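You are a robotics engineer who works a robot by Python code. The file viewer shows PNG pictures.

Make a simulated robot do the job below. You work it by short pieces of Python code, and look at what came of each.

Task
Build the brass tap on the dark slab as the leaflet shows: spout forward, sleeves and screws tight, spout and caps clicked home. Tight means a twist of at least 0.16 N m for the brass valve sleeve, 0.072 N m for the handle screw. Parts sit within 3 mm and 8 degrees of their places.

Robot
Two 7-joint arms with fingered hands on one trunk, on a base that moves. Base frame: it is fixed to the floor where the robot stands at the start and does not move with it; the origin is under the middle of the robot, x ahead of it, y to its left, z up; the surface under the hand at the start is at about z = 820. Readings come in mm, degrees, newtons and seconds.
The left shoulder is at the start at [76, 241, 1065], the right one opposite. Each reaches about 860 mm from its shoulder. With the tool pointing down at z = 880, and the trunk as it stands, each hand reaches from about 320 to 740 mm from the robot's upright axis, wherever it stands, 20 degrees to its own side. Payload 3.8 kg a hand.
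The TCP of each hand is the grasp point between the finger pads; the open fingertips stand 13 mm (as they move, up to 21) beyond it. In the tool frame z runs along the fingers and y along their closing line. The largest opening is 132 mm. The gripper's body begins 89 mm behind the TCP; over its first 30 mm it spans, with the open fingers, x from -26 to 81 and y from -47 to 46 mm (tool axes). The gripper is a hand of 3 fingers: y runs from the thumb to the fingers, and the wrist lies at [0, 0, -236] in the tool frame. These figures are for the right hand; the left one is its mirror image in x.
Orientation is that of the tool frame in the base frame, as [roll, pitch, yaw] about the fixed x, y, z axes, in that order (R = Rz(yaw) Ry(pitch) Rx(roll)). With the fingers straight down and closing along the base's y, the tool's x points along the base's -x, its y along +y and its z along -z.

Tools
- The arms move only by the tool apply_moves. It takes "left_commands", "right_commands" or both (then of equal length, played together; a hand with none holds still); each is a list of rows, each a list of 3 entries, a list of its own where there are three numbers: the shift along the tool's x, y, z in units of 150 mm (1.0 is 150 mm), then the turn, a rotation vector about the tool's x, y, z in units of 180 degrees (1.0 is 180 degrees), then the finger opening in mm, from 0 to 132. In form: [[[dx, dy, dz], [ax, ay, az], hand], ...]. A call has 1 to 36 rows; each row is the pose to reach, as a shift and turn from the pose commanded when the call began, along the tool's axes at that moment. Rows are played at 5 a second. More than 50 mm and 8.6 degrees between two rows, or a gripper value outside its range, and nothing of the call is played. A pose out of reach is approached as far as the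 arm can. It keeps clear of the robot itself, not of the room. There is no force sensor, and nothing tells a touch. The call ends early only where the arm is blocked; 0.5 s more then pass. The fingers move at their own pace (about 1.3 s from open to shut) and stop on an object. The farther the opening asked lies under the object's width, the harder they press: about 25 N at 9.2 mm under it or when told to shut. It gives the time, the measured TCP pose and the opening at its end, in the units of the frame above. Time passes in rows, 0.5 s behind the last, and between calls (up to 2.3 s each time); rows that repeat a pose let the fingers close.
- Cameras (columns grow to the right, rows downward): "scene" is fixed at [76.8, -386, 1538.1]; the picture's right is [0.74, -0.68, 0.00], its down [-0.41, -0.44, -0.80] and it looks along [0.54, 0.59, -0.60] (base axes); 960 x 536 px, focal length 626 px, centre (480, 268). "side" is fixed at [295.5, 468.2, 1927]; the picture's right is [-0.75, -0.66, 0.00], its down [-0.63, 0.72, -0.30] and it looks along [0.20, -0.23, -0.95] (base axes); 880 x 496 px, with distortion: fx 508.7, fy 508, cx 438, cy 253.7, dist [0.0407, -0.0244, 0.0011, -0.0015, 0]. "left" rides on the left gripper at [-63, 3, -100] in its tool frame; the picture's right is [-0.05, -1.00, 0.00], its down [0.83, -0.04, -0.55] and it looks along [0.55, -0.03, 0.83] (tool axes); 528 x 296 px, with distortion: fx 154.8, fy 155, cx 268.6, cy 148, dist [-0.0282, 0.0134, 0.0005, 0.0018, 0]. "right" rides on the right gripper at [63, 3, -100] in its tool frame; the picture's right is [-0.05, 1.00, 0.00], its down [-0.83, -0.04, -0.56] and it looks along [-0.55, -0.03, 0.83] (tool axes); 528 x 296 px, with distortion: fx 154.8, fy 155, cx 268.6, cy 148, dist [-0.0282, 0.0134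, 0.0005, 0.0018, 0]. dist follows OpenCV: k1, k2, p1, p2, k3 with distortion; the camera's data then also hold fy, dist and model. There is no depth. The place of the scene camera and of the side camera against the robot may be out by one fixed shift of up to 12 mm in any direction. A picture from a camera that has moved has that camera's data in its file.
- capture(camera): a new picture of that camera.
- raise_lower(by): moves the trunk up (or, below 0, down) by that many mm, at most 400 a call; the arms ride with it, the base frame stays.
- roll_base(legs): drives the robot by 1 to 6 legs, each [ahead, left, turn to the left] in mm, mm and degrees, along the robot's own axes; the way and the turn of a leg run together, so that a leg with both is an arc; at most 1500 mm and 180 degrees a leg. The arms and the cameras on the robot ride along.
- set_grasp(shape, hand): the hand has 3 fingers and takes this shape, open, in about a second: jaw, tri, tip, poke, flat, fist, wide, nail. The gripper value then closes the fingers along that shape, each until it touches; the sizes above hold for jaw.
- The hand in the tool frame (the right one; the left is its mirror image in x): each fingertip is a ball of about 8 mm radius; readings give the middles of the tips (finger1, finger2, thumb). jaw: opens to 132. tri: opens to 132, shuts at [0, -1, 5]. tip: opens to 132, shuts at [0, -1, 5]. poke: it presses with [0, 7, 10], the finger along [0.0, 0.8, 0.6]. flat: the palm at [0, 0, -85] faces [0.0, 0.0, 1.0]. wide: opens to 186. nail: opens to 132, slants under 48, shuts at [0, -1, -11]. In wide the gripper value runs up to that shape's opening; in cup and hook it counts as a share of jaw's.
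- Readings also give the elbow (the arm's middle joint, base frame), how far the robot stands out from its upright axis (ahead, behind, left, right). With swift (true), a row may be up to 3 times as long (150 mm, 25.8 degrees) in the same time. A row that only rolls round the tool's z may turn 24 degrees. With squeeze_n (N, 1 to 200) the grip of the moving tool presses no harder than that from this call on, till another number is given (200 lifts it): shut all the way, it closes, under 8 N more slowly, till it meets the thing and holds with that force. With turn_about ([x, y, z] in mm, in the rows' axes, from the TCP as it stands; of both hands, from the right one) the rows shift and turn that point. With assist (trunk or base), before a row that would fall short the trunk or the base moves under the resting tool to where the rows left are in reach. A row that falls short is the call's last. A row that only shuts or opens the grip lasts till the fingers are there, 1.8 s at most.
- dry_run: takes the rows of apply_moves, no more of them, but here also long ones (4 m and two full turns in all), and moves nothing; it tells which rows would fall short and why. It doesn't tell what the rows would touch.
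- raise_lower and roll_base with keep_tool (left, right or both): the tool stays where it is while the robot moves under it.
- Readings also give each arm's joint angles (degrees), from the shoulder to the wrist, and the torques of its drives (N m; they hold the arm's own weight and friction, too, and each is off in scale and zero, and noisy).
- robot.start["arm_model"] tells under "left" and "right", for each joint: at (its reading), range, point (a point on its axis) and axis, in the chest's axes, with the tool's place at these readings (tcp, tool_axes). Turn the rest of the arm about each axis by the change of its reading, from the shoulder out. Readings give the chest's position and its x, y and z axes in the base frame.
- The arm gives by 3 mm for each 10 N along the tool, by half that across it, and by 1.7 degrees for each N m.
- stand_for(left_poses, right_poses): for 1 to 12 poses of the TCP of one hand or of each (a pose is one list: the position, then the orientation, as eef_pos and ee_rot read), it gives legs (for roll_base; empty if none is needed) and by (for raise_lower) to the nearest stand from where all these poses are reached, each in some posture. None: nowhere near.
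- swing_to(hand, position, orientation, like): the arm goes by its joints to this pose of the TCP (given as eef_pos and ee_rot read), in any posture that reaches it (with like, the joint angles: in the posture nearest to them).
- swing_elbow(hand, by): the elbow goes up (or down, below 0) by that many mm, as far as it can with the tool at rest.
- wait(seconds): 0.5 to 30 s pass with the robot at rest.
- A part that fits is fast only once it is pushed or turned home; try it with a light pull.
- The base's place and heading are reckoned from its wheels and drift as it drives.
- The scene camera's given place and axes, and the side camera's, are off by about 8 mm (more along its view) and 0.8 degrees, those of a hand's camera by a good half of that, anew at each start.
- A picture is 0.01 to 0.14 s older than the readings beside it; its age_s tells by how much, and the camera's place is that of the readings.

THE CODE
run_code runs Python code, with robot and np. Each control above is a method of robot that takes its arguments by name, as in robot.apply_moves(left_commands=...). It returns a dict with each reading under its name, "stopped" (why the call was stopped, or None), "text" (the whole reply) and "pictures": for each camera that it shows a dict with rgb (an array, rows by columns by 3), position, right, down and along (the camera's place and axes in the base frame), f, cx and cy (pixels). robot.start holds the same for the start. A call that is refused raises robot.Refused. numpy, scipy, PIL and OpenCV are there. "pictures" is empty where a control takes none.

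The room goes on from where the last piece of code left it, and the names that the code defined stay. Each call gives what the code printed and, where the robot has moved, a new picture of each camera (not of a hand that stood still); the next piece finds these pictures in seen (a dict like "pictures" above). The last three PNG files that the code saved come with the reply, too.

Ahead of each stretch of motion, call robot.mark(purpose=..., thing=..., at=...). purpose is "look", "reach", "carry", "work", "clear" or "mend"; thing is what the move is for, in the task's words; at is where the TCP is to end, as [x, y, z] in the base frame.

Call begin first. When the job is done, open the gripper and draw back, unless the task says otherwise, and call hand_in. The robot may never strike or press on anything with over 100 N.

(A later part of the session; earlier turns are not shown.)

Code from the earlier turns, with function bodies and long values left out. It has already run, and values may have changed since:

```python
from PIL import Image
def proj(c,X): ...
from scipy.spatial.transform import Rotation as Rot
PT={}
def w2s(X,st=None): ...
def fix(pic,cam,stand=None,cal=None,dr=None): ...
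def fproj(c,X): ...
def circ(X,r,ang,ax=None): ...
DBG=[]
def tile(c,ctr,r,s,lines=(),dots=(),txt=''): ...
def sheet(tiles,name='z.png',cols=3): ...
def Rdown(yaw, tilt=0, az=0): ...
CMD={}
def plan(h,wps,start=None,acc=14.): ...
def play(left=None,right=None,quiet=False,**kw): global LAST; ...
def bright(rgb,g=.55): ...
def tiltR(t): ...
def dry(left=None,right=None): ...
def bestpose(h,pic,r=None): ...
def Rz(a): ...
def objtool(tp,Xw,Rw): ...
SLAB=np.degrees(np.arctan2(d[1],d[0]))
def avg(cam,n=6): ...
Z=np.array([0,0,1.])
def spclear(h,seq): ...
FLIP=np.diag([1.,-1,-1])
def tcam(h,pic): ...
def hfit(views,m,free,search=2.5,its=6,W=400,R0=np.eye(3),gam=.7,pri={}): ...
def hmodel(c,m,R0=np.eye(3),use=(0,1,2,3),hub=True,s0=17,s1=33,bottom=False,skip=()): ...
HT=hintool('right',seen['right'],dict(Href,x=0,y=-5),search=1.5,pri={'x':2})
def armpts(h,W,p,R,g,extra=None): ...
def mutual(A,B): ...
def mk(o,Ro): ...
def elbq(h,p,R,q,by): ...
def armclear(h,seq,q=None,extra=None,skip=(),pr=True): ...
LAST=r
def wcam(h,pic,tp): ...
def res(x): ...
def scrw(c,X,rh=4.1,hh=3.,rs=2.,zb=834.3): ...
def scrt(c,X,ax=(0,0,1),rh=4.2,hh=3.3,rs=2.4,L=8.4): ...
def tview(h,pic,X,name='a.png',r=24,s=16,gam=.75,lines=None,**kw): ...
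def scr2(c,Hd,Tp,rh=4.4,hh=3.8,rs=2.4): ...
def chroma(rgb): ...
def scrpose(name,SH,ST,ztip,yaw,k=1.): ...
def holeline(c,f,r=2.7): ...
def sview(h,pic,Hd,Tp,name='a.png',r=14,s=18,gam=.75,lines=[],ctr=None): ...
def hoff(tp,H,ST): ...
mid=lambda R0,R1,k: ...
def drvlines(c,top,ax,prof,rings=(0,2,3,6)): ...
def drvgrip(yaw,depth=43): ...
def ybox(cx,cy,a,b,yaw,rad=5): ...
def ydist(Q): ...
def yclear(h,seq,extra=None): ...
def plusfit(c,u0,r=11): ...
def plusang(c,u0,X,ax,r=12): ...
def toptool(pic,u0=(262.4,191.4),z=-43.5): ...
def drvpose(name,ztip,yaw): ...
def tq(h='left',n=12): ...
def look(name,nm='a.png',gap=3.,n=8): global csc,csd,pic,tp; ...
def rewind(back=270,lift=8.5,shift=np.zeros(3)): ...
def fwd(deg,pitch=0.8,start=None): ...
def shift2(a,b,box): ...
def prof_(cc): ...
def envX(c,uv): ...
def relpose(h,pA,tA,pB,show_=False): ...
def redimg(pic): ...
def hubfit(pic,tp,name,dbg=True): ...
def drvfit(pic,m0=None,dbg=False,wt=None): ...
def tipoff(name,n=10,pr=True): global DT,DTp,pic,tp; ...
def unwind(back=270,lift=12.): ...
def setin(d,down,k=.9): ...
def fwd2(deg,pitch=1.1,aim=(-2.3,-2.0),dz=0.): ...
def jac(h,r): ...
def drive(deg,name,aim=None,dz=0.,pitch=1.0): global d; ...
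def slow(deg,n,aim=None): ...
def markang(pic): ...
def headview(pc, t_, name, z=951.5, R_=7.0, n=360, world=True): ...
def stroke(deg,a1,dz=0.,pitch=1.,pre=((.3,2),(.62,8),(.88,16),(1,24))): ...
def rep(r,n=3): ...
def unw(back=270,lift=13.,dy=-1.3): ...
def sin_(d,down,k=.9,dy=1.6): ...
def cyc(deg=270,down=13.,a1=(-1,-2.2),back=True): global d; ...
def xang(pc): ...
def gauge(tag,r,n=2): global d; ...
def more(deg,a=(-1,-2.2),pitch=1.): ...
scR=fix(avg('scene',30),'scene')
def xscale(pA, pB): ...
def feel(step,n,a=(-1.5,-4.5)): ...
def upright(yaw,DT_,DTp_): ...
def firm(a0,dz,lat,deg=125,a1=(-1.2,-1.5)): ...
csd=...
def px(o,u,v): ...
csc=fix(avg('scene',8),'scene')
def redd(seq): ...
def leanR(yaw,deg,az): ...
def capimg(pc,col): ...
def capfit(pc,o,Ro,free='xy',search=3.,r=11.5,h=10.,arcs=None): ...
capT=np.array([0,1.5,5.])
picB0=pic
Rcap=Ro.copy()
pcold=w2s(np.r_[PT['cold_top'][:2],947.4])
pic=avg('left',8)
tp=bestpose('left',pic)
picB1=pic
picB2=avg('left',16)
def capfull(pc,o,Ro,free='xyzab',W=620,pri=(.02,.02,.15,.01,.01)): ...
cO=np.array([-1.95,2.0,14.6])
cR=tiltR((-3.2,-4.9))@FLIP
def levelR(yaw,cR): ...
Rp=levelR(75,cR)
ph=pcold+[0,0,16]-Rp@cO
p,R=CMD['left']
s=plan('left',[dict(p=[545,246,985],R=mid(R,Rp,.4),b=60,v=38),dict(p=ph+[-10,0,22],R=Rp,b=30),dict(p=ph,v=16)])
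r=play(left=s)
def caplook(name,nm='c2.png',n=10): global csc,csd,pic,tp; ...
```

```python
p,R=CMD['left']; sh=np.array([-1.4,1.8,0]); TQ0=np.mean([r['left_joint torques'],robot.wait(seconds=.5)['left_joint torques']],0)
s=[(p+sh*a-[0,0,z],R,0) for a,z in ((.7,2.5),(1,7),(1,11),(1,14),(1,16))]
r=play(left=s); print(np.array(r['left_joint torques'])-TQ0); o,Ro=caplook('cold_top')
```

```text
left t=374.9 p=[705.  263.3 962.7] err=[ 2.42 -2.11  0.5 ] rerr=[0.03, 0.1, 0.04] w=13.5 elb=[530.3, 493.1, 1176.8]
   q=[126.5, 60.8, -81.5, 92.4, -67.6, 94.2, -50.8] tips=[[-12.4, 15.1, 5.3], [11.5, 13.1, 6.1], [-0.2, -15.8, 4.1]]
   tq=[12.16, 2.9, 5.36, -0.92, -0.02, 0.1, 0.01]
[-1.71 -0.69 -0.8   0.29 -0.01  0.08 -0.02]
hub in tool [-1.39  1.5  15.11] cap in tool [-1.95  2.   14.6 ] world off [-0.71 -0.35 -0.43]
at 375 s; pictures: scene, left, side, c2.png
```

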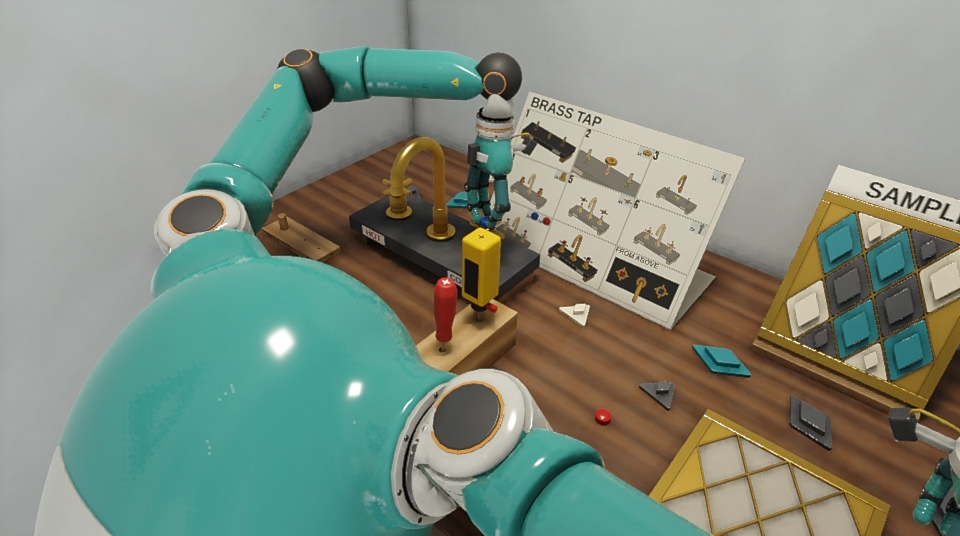

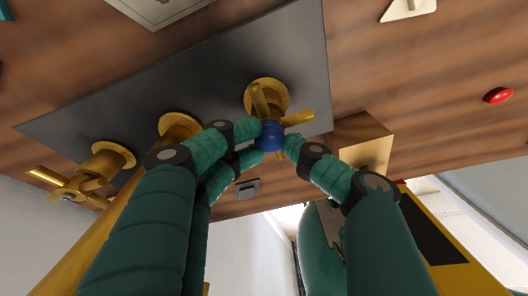

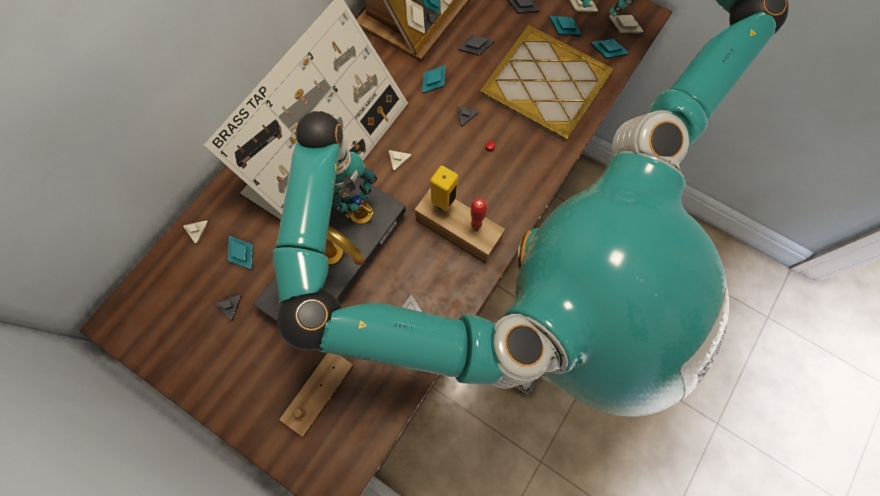

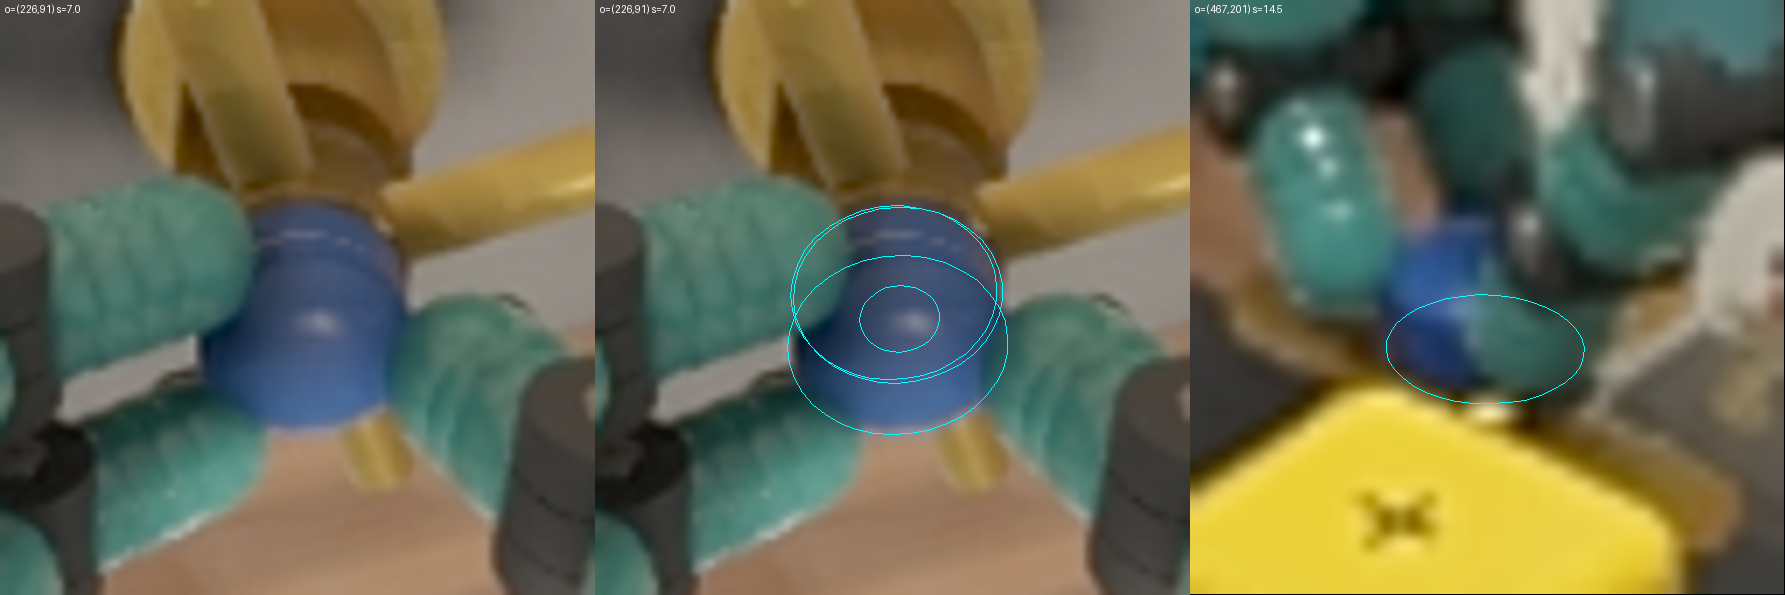

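```python
print(HT); picB3,tpB3,scB3=pic,tp,csc
m=mk(o,Ro); c=tcam('left',pic); cb=dict(c,rgb=bright(pic['rgb'],.6)); ang=np.arange(0,361,10.)
Ls=[u for u,n in hmodel(c,m,FLIP,bottom=True)]
Ls+=[fproj(c,circ(o+Ro[:,2]*(880.4-947.4),25,ang,Ro))]
sheet([tile(cb,proj(c,cO)+[5,-15],55,8,[],np.zeros((0,2)),''),tile(cb,proj(c,cO)+[5,-15],55,8,Ls,np.zeros((0,2)),'')],'c2.png',2)
```

```text
{'x': 0.2099415748688871, 'y': -5.237941260457099, 'z': -4.154246511942216, 'yaw': 45.9489704415007, 'a': -2.043758372924089, 'b': -1.3852147970143551, 'ri': 2.703354250628613, 'zs': -6.634813621964343, 'rs': 4.739653223843752, 'rh': 11.758088057027658, 'hh': 17.656925706846568}
at 375 s; pictures: c2.png
```

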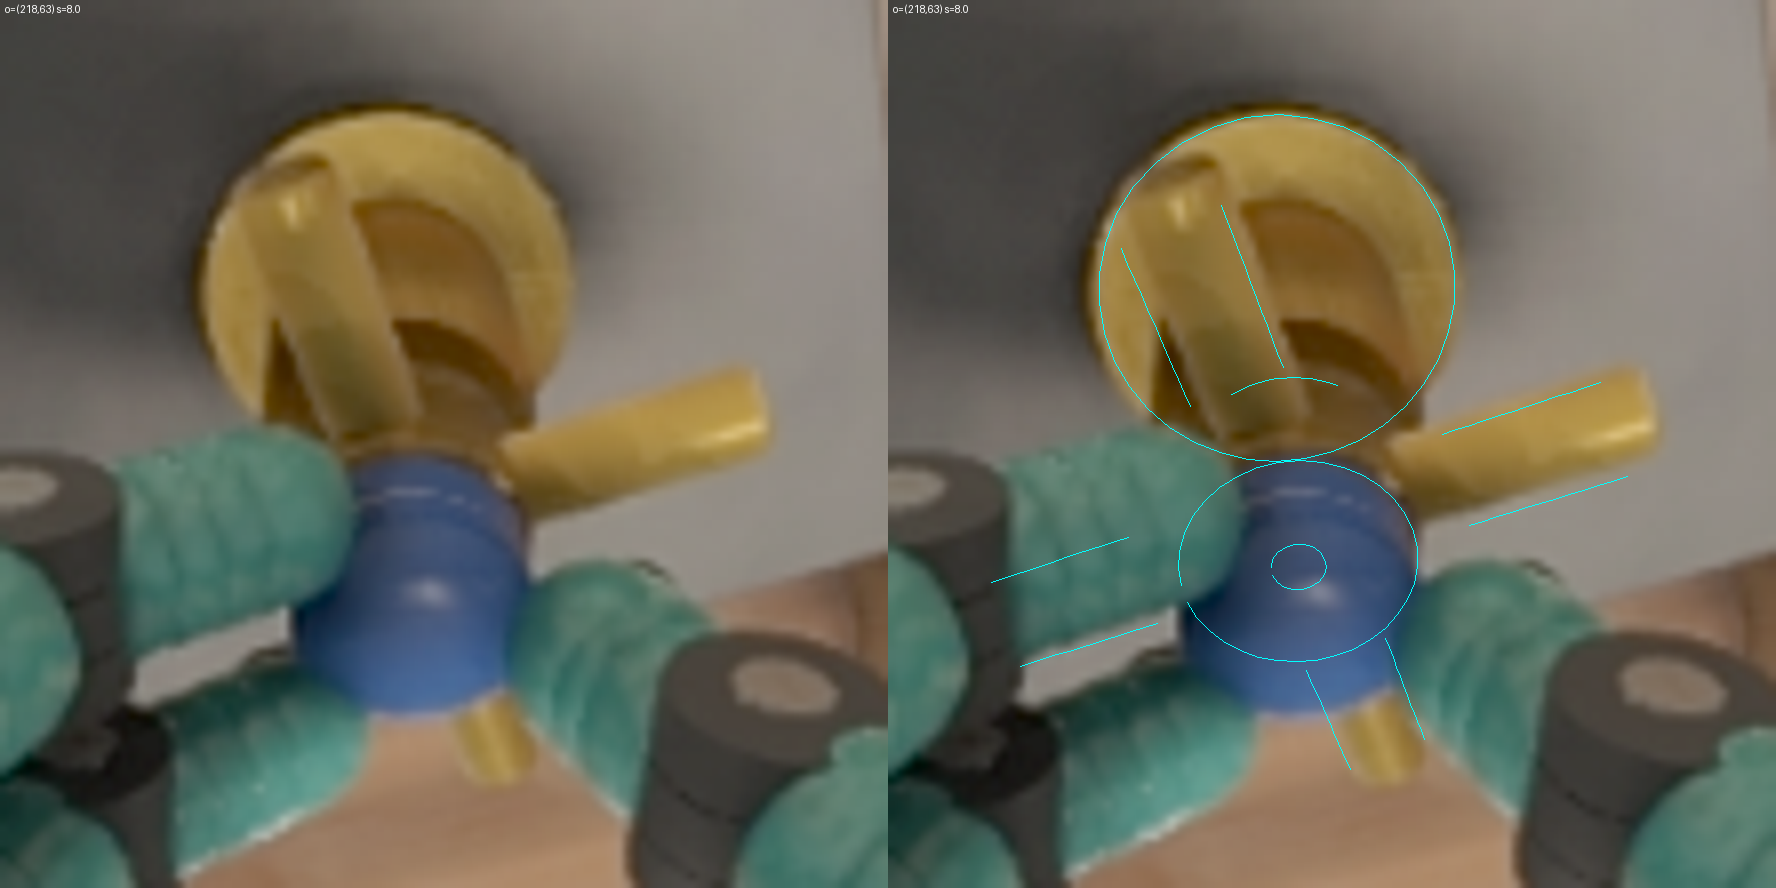

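```python
for k in range(4):
    print(k,[u.mean(0).round() for u,n in hmodel(c,m,FLIP,use=(k,),hub=False)])
```

```text
0 [array([243., 143.]), array([239., 132.])]
1 [array([282., 149.]), array([273., 153.])]
2 [array([297., 114.]), array([300., 125.])]
3 [array([251., 104.]), array([263.,  99.])]
at 375 s; pictures: none, as the robot has not moved
```

```python
DBG.clear()
m1=hfit([(c,dict(use=(2,3),hub=False,s0=18,s1=35))],m,['x','y','yaw'],R0=FLIP,W=600,search=3)
m2=hfit([(c,dict(use=(2,3),hub=False,s0=18,s1=35))],m1,['x','y','yaw','z'],R0=FLIP,W=600)
print(m['yaw'])
for X in ([m1['x'],m1['y'],m1['z']],): print('world off',tp[1]@(np.array(X)-cO))
f,e=capfull(pic,cO,cR); print(f,e)
sheet(DBG,'c2.png',3)
```

```text
{'x': -3.24, 'y': 1.57, 'z': 15.11, 'yaw': -68.9, 'a': -3.14, 'b': -5.04, 'ri': 2.7, 'zs': -6.63, 'rs': 4.74, 'rh': 11.76, 'hh': 17.66} 0.17
{'x': -1.63, 'y': 1.19, 'z': 18.21, 'yaw': -68.35, 'a': -3.14, 'b': -5.04, 'ri': 2.7, 'zs': -6.63, 'rs': 4.74, 'rh': 11.76, 'hh': 17.66} 0.12
-67.53111712761903
world off [ 1.08 -0.77 -0.59]
[-0.85  1.32 16.92 -1.43  1.33] 0.11
at 375 s; pictures: c2.png
```

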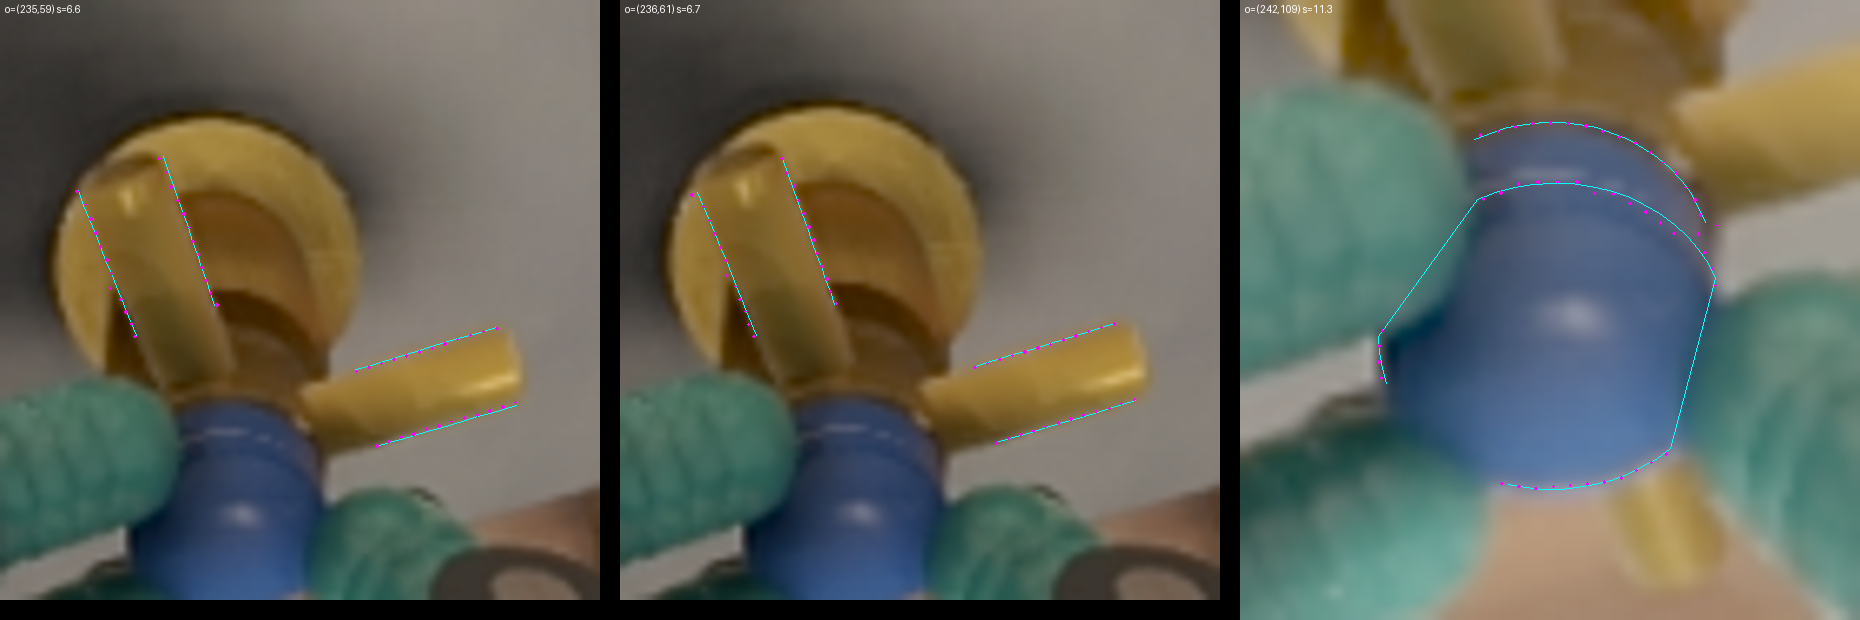

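```python
p,R=CMD['left']; robot.mark(purpose='work',thing='blue cap: press home',at=list(map(float,p-[0,0,3])))
s=[(p+[.3*a,-.4*a+b,-z],R,0) for a,b,z in ((.7,0,1.5),(1,0,3.5),(1,.5,6),(1,1.,8.5),(1,1.5,10.5))]
r=play(left=s); print((np.array(r['left_joint torques'])-TQ0), 'F',(12.6-r['left_joint torques'][0])/.44); o,Ro=caplook('cold_top'); picB4,tpB4,scB4=pic,tp,csc
DBG.clear(); c=tcam('left',pic); m2=hfit([(c,dict(use=(2,3),hub=False,s0=18,s1=35))],dict(mk(o,Ro),z=o[2]+2),['x','y','yaw'],R0=FLIP,W=600,search=3)
```

```text
left t=376.3 p=[704.5 262.5 960.2] err=[ 1.62 -4.01  8.5 ] rerr=[-0.07, -0.29, 0.04] w=14.8 elb=[528.9, 493.8, 1178.4]
   q=[125.9, 61.0, -81.4, 92.7, -68.1, 93.6, -50.9] tips=[[-11.9, 14.5, 4.4], [11.8, 11.1, 5.3], [0.3, -17.0, 3.9]]
   tq=[7.52, 2.13, 1.39, -0.04, -0.37, 0.0, -0.02]
[-6.36 -1.46 -4.77  1.17 -0.36 -0.02 -0.04] F 11.545454545454545
hub in tool [-0.71  1.5  11.84] cap in tool [-1.95  2.   14.6 ] world off [-1.07 -0.07  2.87]
{'x': -1.29, 'y': 0.75, 'z': 13.84, 'yaw': -68.47, 'a': -3.17, 'b': -4.67, 'ri': 2.7, 'zs': -6.63, 'rs': 4.74, 'rh': 11.76, 'hh': 17.66} 0.14
at 376 s; pictures: scene, left, side, c2.png
```

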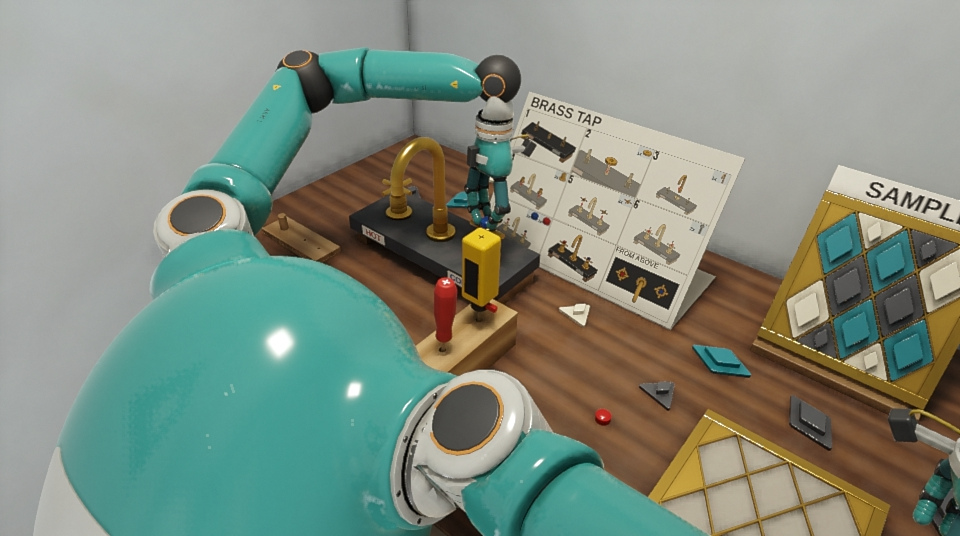

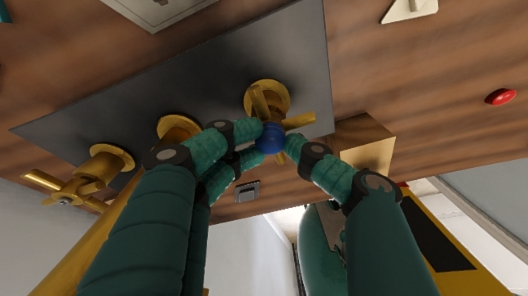

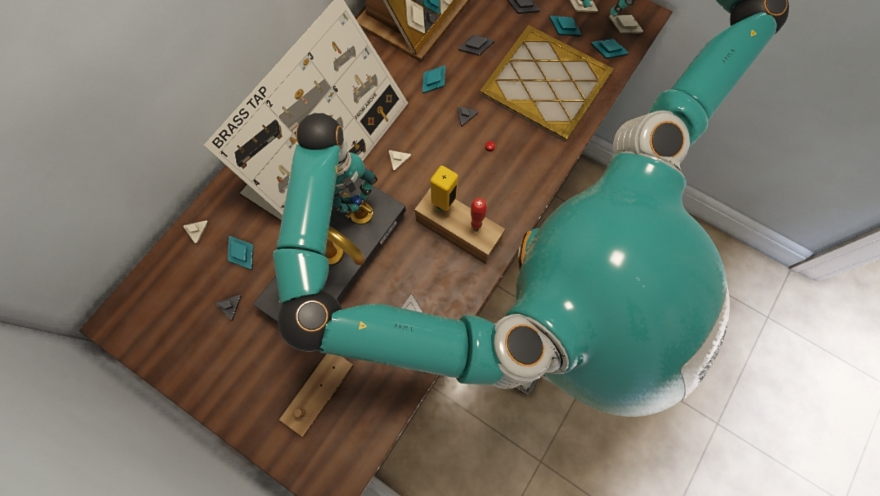

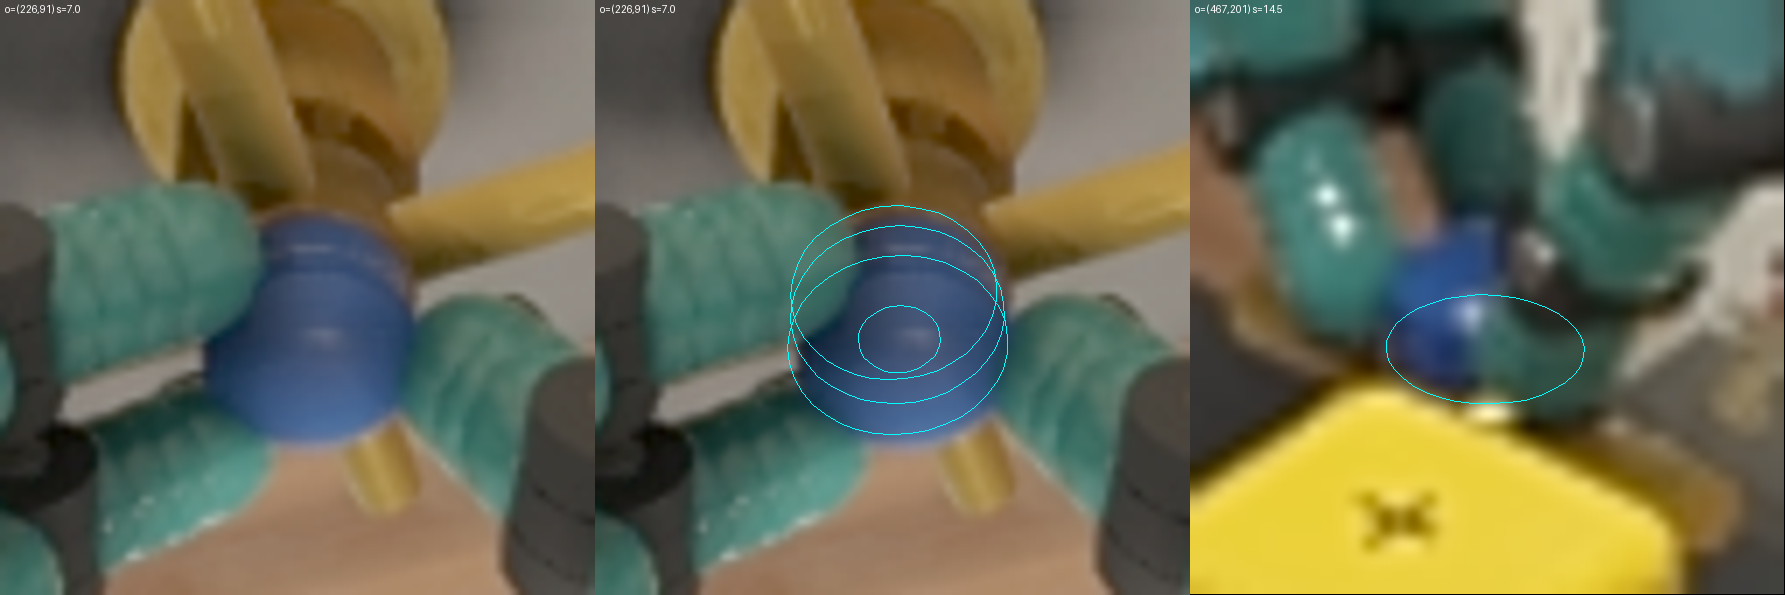

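```python
p,R=CMD['left']; robot.mark(purpose='work',thing='blue cap: light pull to check the click',at=list(map(float,np.r_[p[:2],966.])))
z0=p[2]; print(z0)
s=[(p+[0,b,z],R,0) for b,z in ((-.5,4),(-1.2,8.5),(-1.6,12),(-2,14.5))]
r=play(left=s); print((np.array(r['left_joint torques'])-TQ0)); o,Ro=caplook('cold_top'); picB5,tpB5,scB5=pic,tp,csc
DBG.clear(); c=tcam('left',pic); m2=hfit([(c,dict(use=(2,3),hub=False,s0=18,s1=35))],dict(mk(o,Ro),z=o[2]+2),['x','y','yaw'],R0=FLIP,W=600,search=3)
```

```text
951.7018875437002
left t=377.6 p=[703.1 265.4 967.1] err=[0.22 0.89 0.9 ] rerr=[0.06, 0.19, 0.04] w=11.0 elb=[527.0, 496.2, 1184.0]
   q=[129.4, 61.4, -83.5, 92.3, -65.9, 93.9, -51.2] tips=[[-12.5, 13.8, 4.8], [11.7, 8.7, 3.4], [0.5, -10.4, 1.0]]
   tq=[13.05, 2.87, 5.66, -1.09, 0.36, 0.15, -0.01]
[-0.82 -0.71 -0.5   0.11  0.37  0.13 -0.04]
hub in tool [-3.38  1.07 19.2 ] cap in tool [-1.95  2.   14.6 ] world off [ 0.67 -1.41 -4.65]
{'x': -3.47, 'y': 1.22, 'z': 21.2, 'yaw': -68.79, 'a': -3.14, 'b': -5.11, 'ri': 2.7, 'zs': -6.63, 'rs': 4.74, 'rh': 11.76, 'hh': 17.66} 0.17
at 378 s; pictures: scene, left, side, c2.png
```

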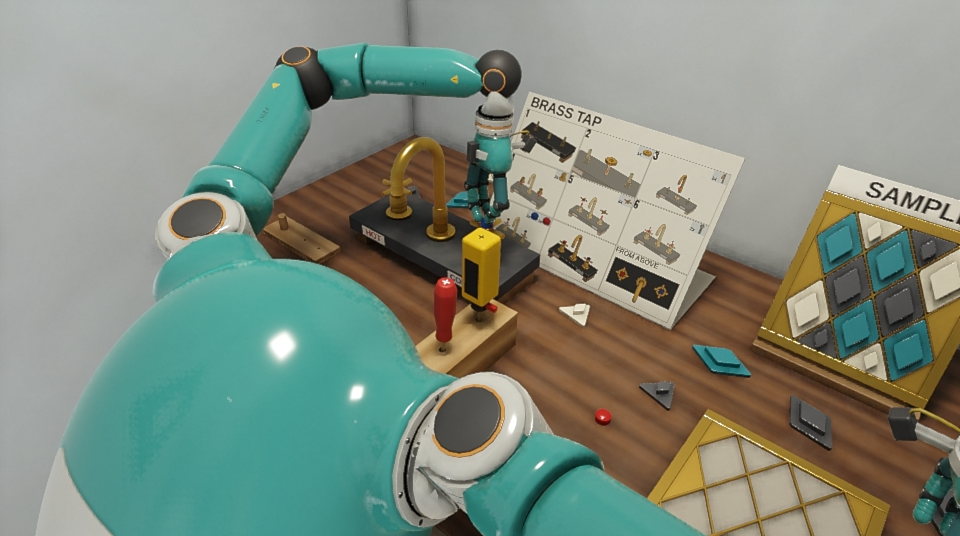

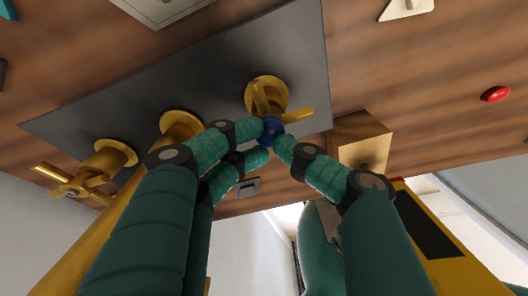

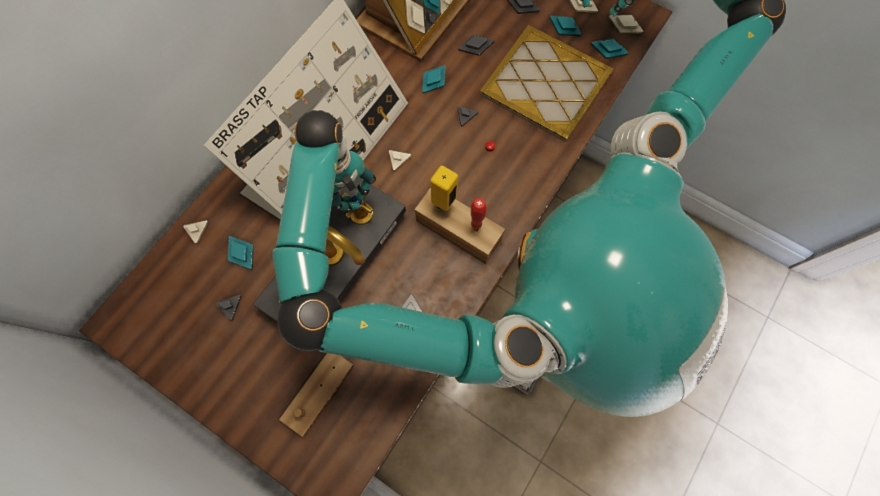

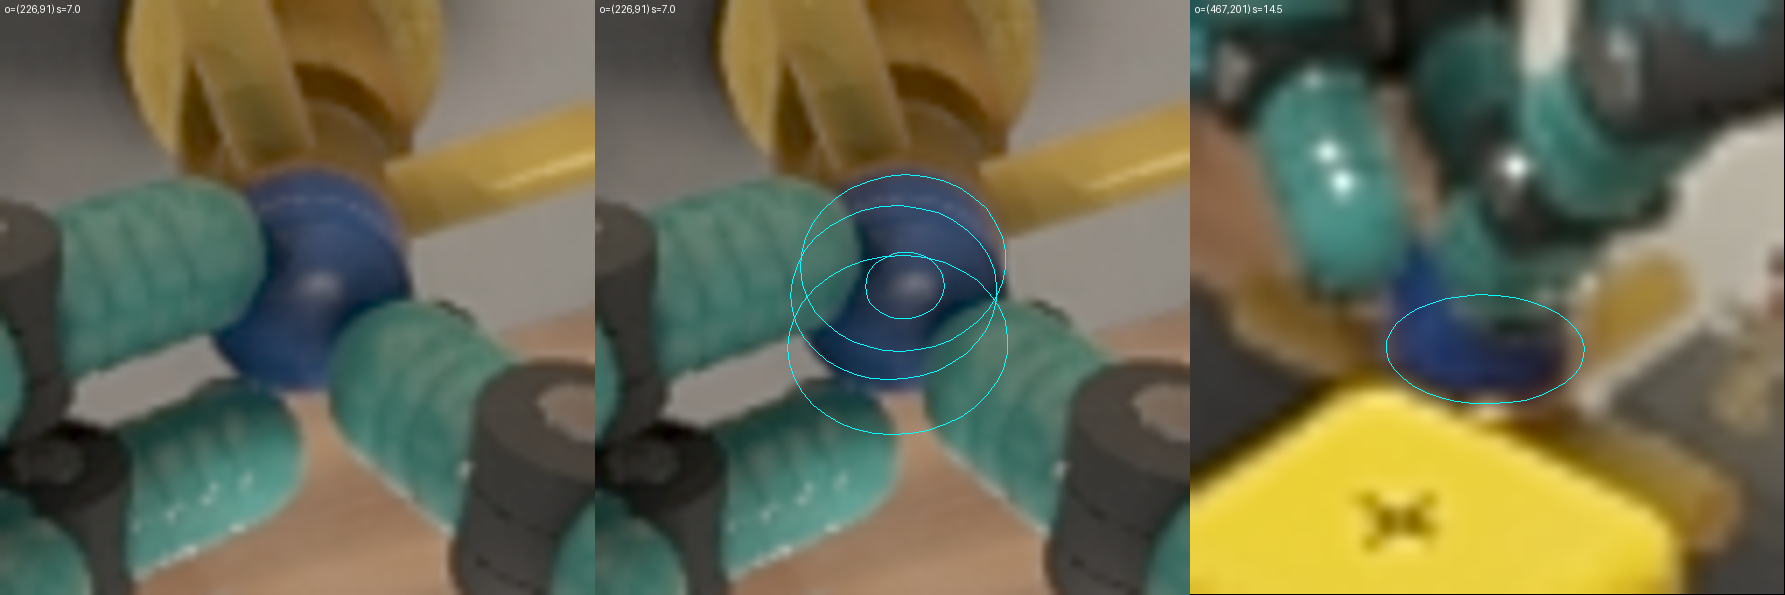

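```python
scB6=fix(avg('scene',30),'scene'); ang=np.arange(0,361,10.); X0=np.r_[PT['cold_top'][:2],947.4]
ts=[]
for c_ in (scR,scB3,scB4,scB6):
    ts.append(tile(dict(c_,rgb=bright(c_['rgb'],.6)),proj(c_,X0+[0,0,3]),12,19,[],np.zeros((0,2)),''))
for c_ in (scR,scB3,scB4,scB6):
    I=c_['rgb'].astype(float); g=np.clip(128+(I[...,2]-I[...,0])*2.5,0,255).astype(np.uint8)
    ts.append(tile(dict(c_,rgb=np.dstack([g]*3)),proj(c_,X0+[0,0,3]),12,19,[fproj(c_,circ(X0,11.5,ang,np.eye(3))),fproj(c_,circ(X0+[0,0,10],11.5,ang,np.eye(3)))],np.zeros((0,2)),''))
sheet(ts,'c2.png',4)
ts=[]
for pc in (picB3,picB4,avg('left',16)):
    ts.append(Image.fromarray(bright(pc['rgb'][98:138,252:292],.55)).resize((640,640),Image.BICUBIC))
sheet(ts,'c3.png',3)
```

```text
at 378 s; pictures: c2.png, c3.png
```

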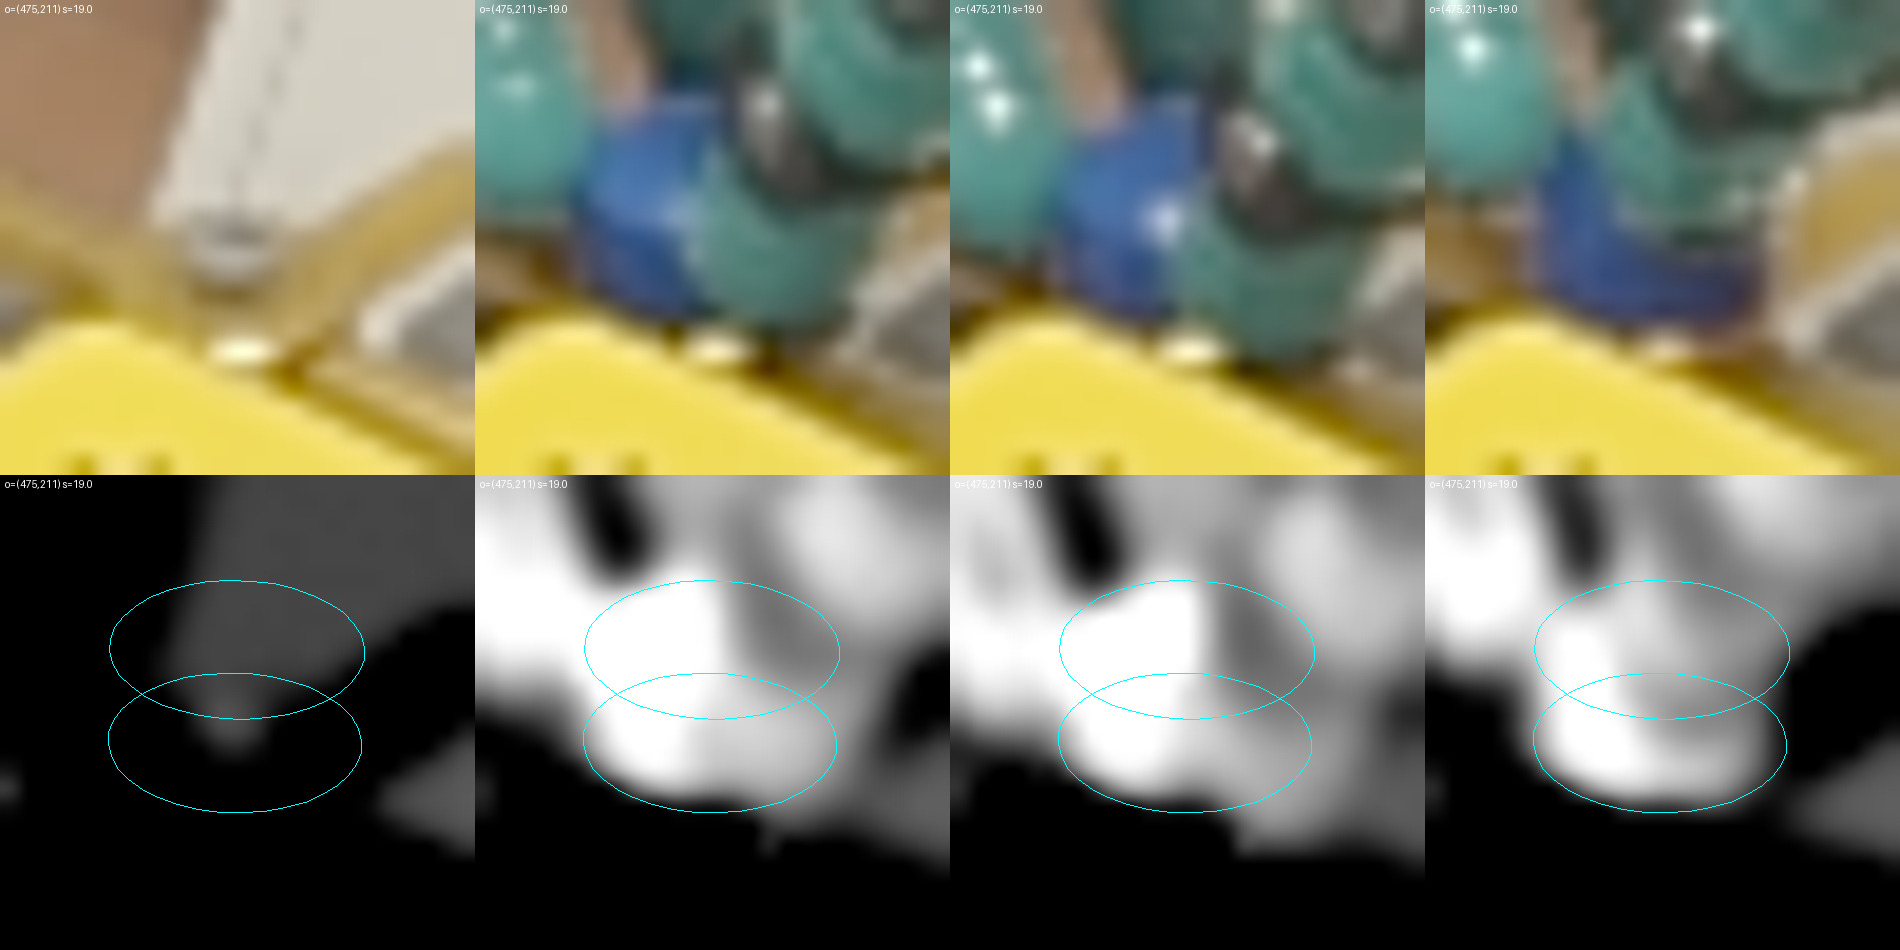

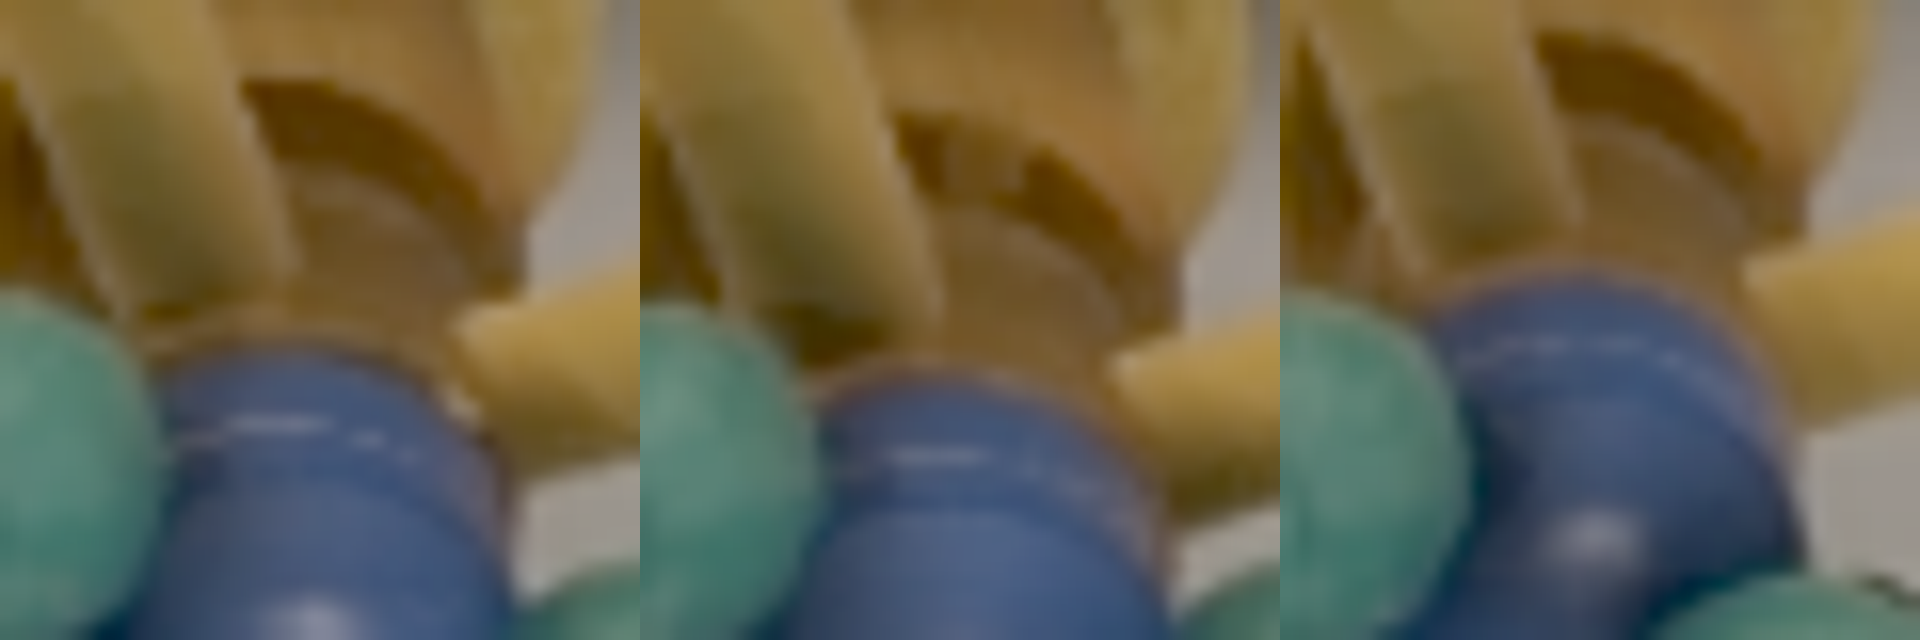

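```python
p,R=CMD['left']; Rl=Rdown(75); err=tpB5[0]-p
ctop=tpB5[0]+tpB5[1]@np.array([-2.6,.67,11.3]); print(ctop,err)
pc0=ctop-Rl@np.array([0,3.,12.9])-err*[1,1,1]; print(p,pc0)
robot.mark(purpose='work',thing='blue cap: press home from above',at=list(map(float,pc0)))
s=[(p+(pc0-p)*[.3,.3,0]+[0,0,3],mid(R,Rl,.3),0),(np.r_[pc0[:2],pc0[2]+3.5],mid(R,Rl,.8),0),(pc0+[0,0,2.5],Rl,0)]+[(pc0+[0,z*.25,-z],Rl,0) for z in (1,5,9,12.5,14.5)]
r=play(left=s); print((np.array(r['left_joint torques'])-TQ0)); o,Ro=caplook('cold_top'); picB6,tpB6=pic,tp
```

```text
[704.89 264.62 955.34] [0.48 0.48 0.65]
[702.88 264.51 966.2 ] [703.64 261.24 967.6 ]
left t=379.4 p=[701.  262.  968.7] err=[-2.64 -2.87 15.6 ] rerr=[-0.13, -0.48, 0.1] w=9.4 elb=[519.2, 501.7, 1187.0]
   q=[130.1, 63.1, -83.2, 98.5, -70.9, 90.8, -46.9] tips=[[-12.4, 14.4, 4.4], [12.0, 10.2, 5.7], [-0.2, -6.6, 0.7]]
   tq=[2.14, -0.89, -1.53, 0.42, -0.71, -1.15, -0.01]
[-11.73  -4.47  -7.69   1.62  -0.7   -1.17  -0.04]
hub in tool [-2.86  3.27 21.28] cap in tool [-1.95  2.   14.6 ] world off [ 1.27  0.98 -6.67]
at 379 s; pictures: scene, left, side, c2.png
```

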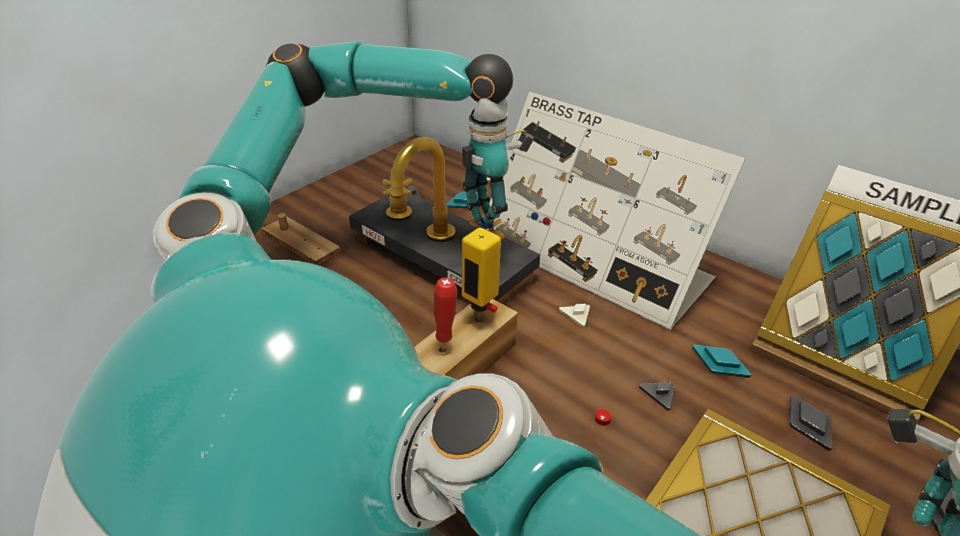

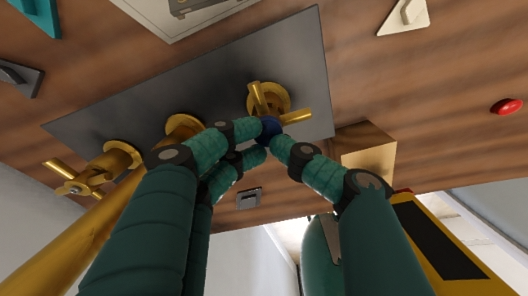

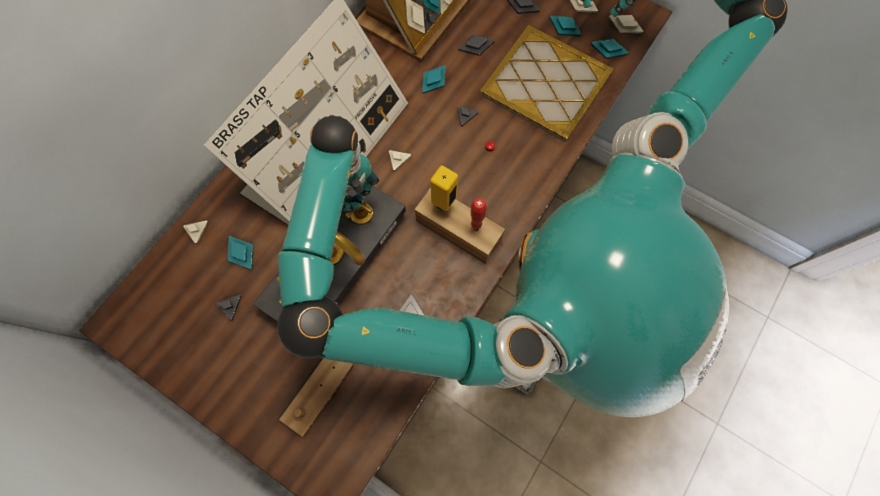

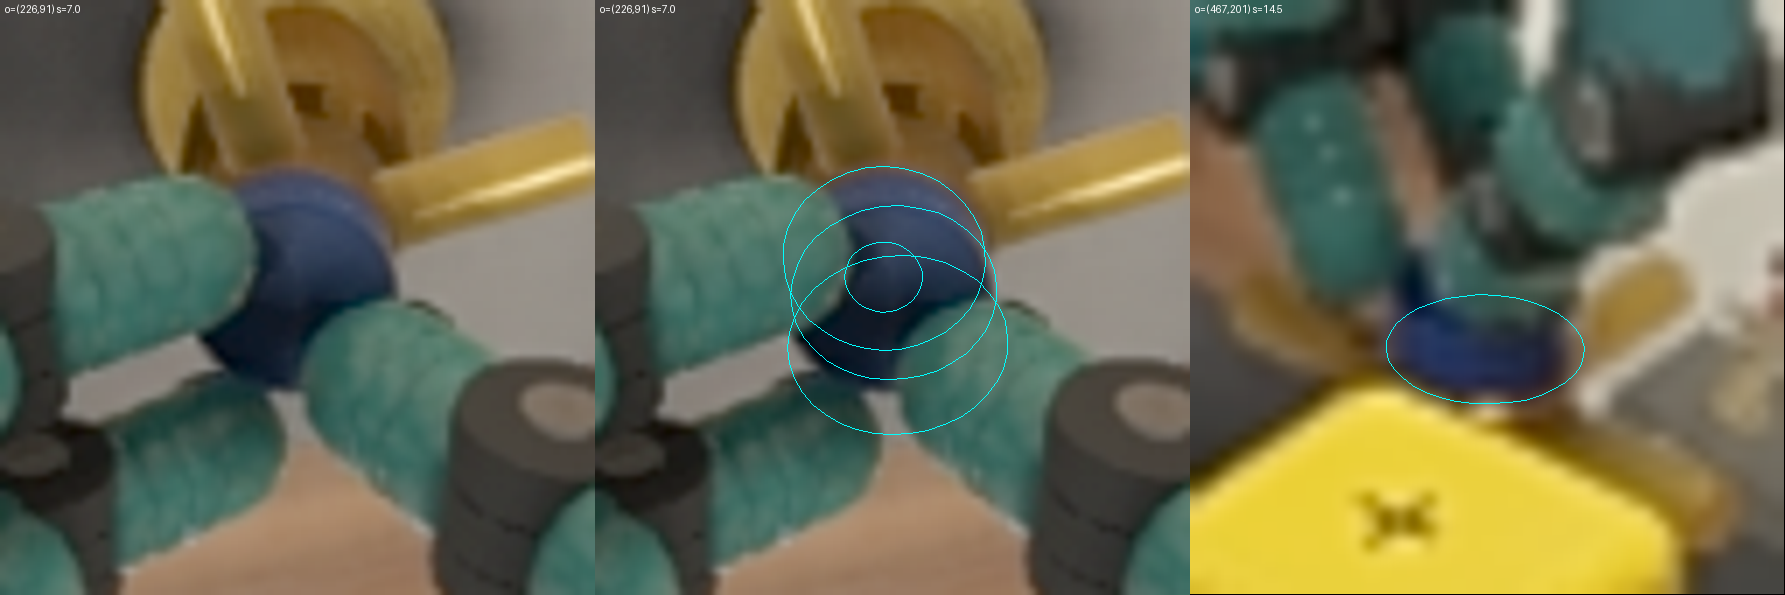

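```python
p,R=CMD['left']; RD=w2s(np.array([608.6,-79.4,821.])); Rr_=leanR(75,2.,255); print(Rr_@[0,-17,4]-Rr_@[0,15,5])
pgr=np.r_[RD[:2],829.3]-Rr_@capT; phr=pgr+[0,0,30]
wps=[dict(p=[p[0],p[1]-3.5,972],v=14,b=3),dict(p=[p[0]+2,p[1]-8,1000],v=22,b=16,g=0),dict(p=[705,90,1000],b=80,g=37),dict(p=phr+[8,12,55],R=Rr_,b=45),dict(p=phr,v=22)]
s=plan('left',wps); AP,q=armclear('left',s,skip=('cold',)); print(yclear('left',s)); print(np.array([x[0] for x in s]).round().tolist())
def armonly(AP): return np.round([(ydist(A[:20])-A[:20,3]).min() for A in AP])
print(armonly(AP)); dry(left=s+plan('left',[dict(p=pgr,g=33)],start=s[-1][:2]))
```

```text
[ -8.29 -30.92  -0.12]
left 16 rows {'yellow': (43, 15), 'red': (93, 15), 'peg': (302, 0), 'hot': (164, 0), 'spout': (46, 0), 'wall': (238, 0)} ikerr 0.0 
   end elbow [ 564.  204. 1150.] q [135.   8. -88.  74. -73.  81. -18.] 
   qmin [129.   8. -88.  74. -73.  81. -48.] qmax [139.  63. -82.  98. -68.  94. -18.]
[102. 101. 100.  89.  83.  82.  74.  72.  75.  81. 100. 121. 133. 140. 143. 145.]
[[704.0, 264.0, 960.0], [704.0, 261.0, 973.0], [705.0, 257.0, 992.0], [706.0, 234.0, 1000.0], [705.0, 197.0, 1000.0], [705.0, 156.0, 1000.0], [701.0, 115.0, 996.0], [692.0, 76.0, 987.0], [677.0, 40.0, 974.0], [660.0, 7.0, 958.0], [642.0, -26.0, 941.0], [628.0, -53.0, 924.0], [620.0, -67.0, 909.0], [615.0, -75.0, 889.0], [612.0, -79.0, 871.0], [611.0, -80.0, 864.0]]
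[177. 185. 198. 194. 180. 167. 153. 137. 122. 108.  95.  85.  74.  61.  49.  45.]
every row is in reach
at 379 s; pictures: scene, side
```

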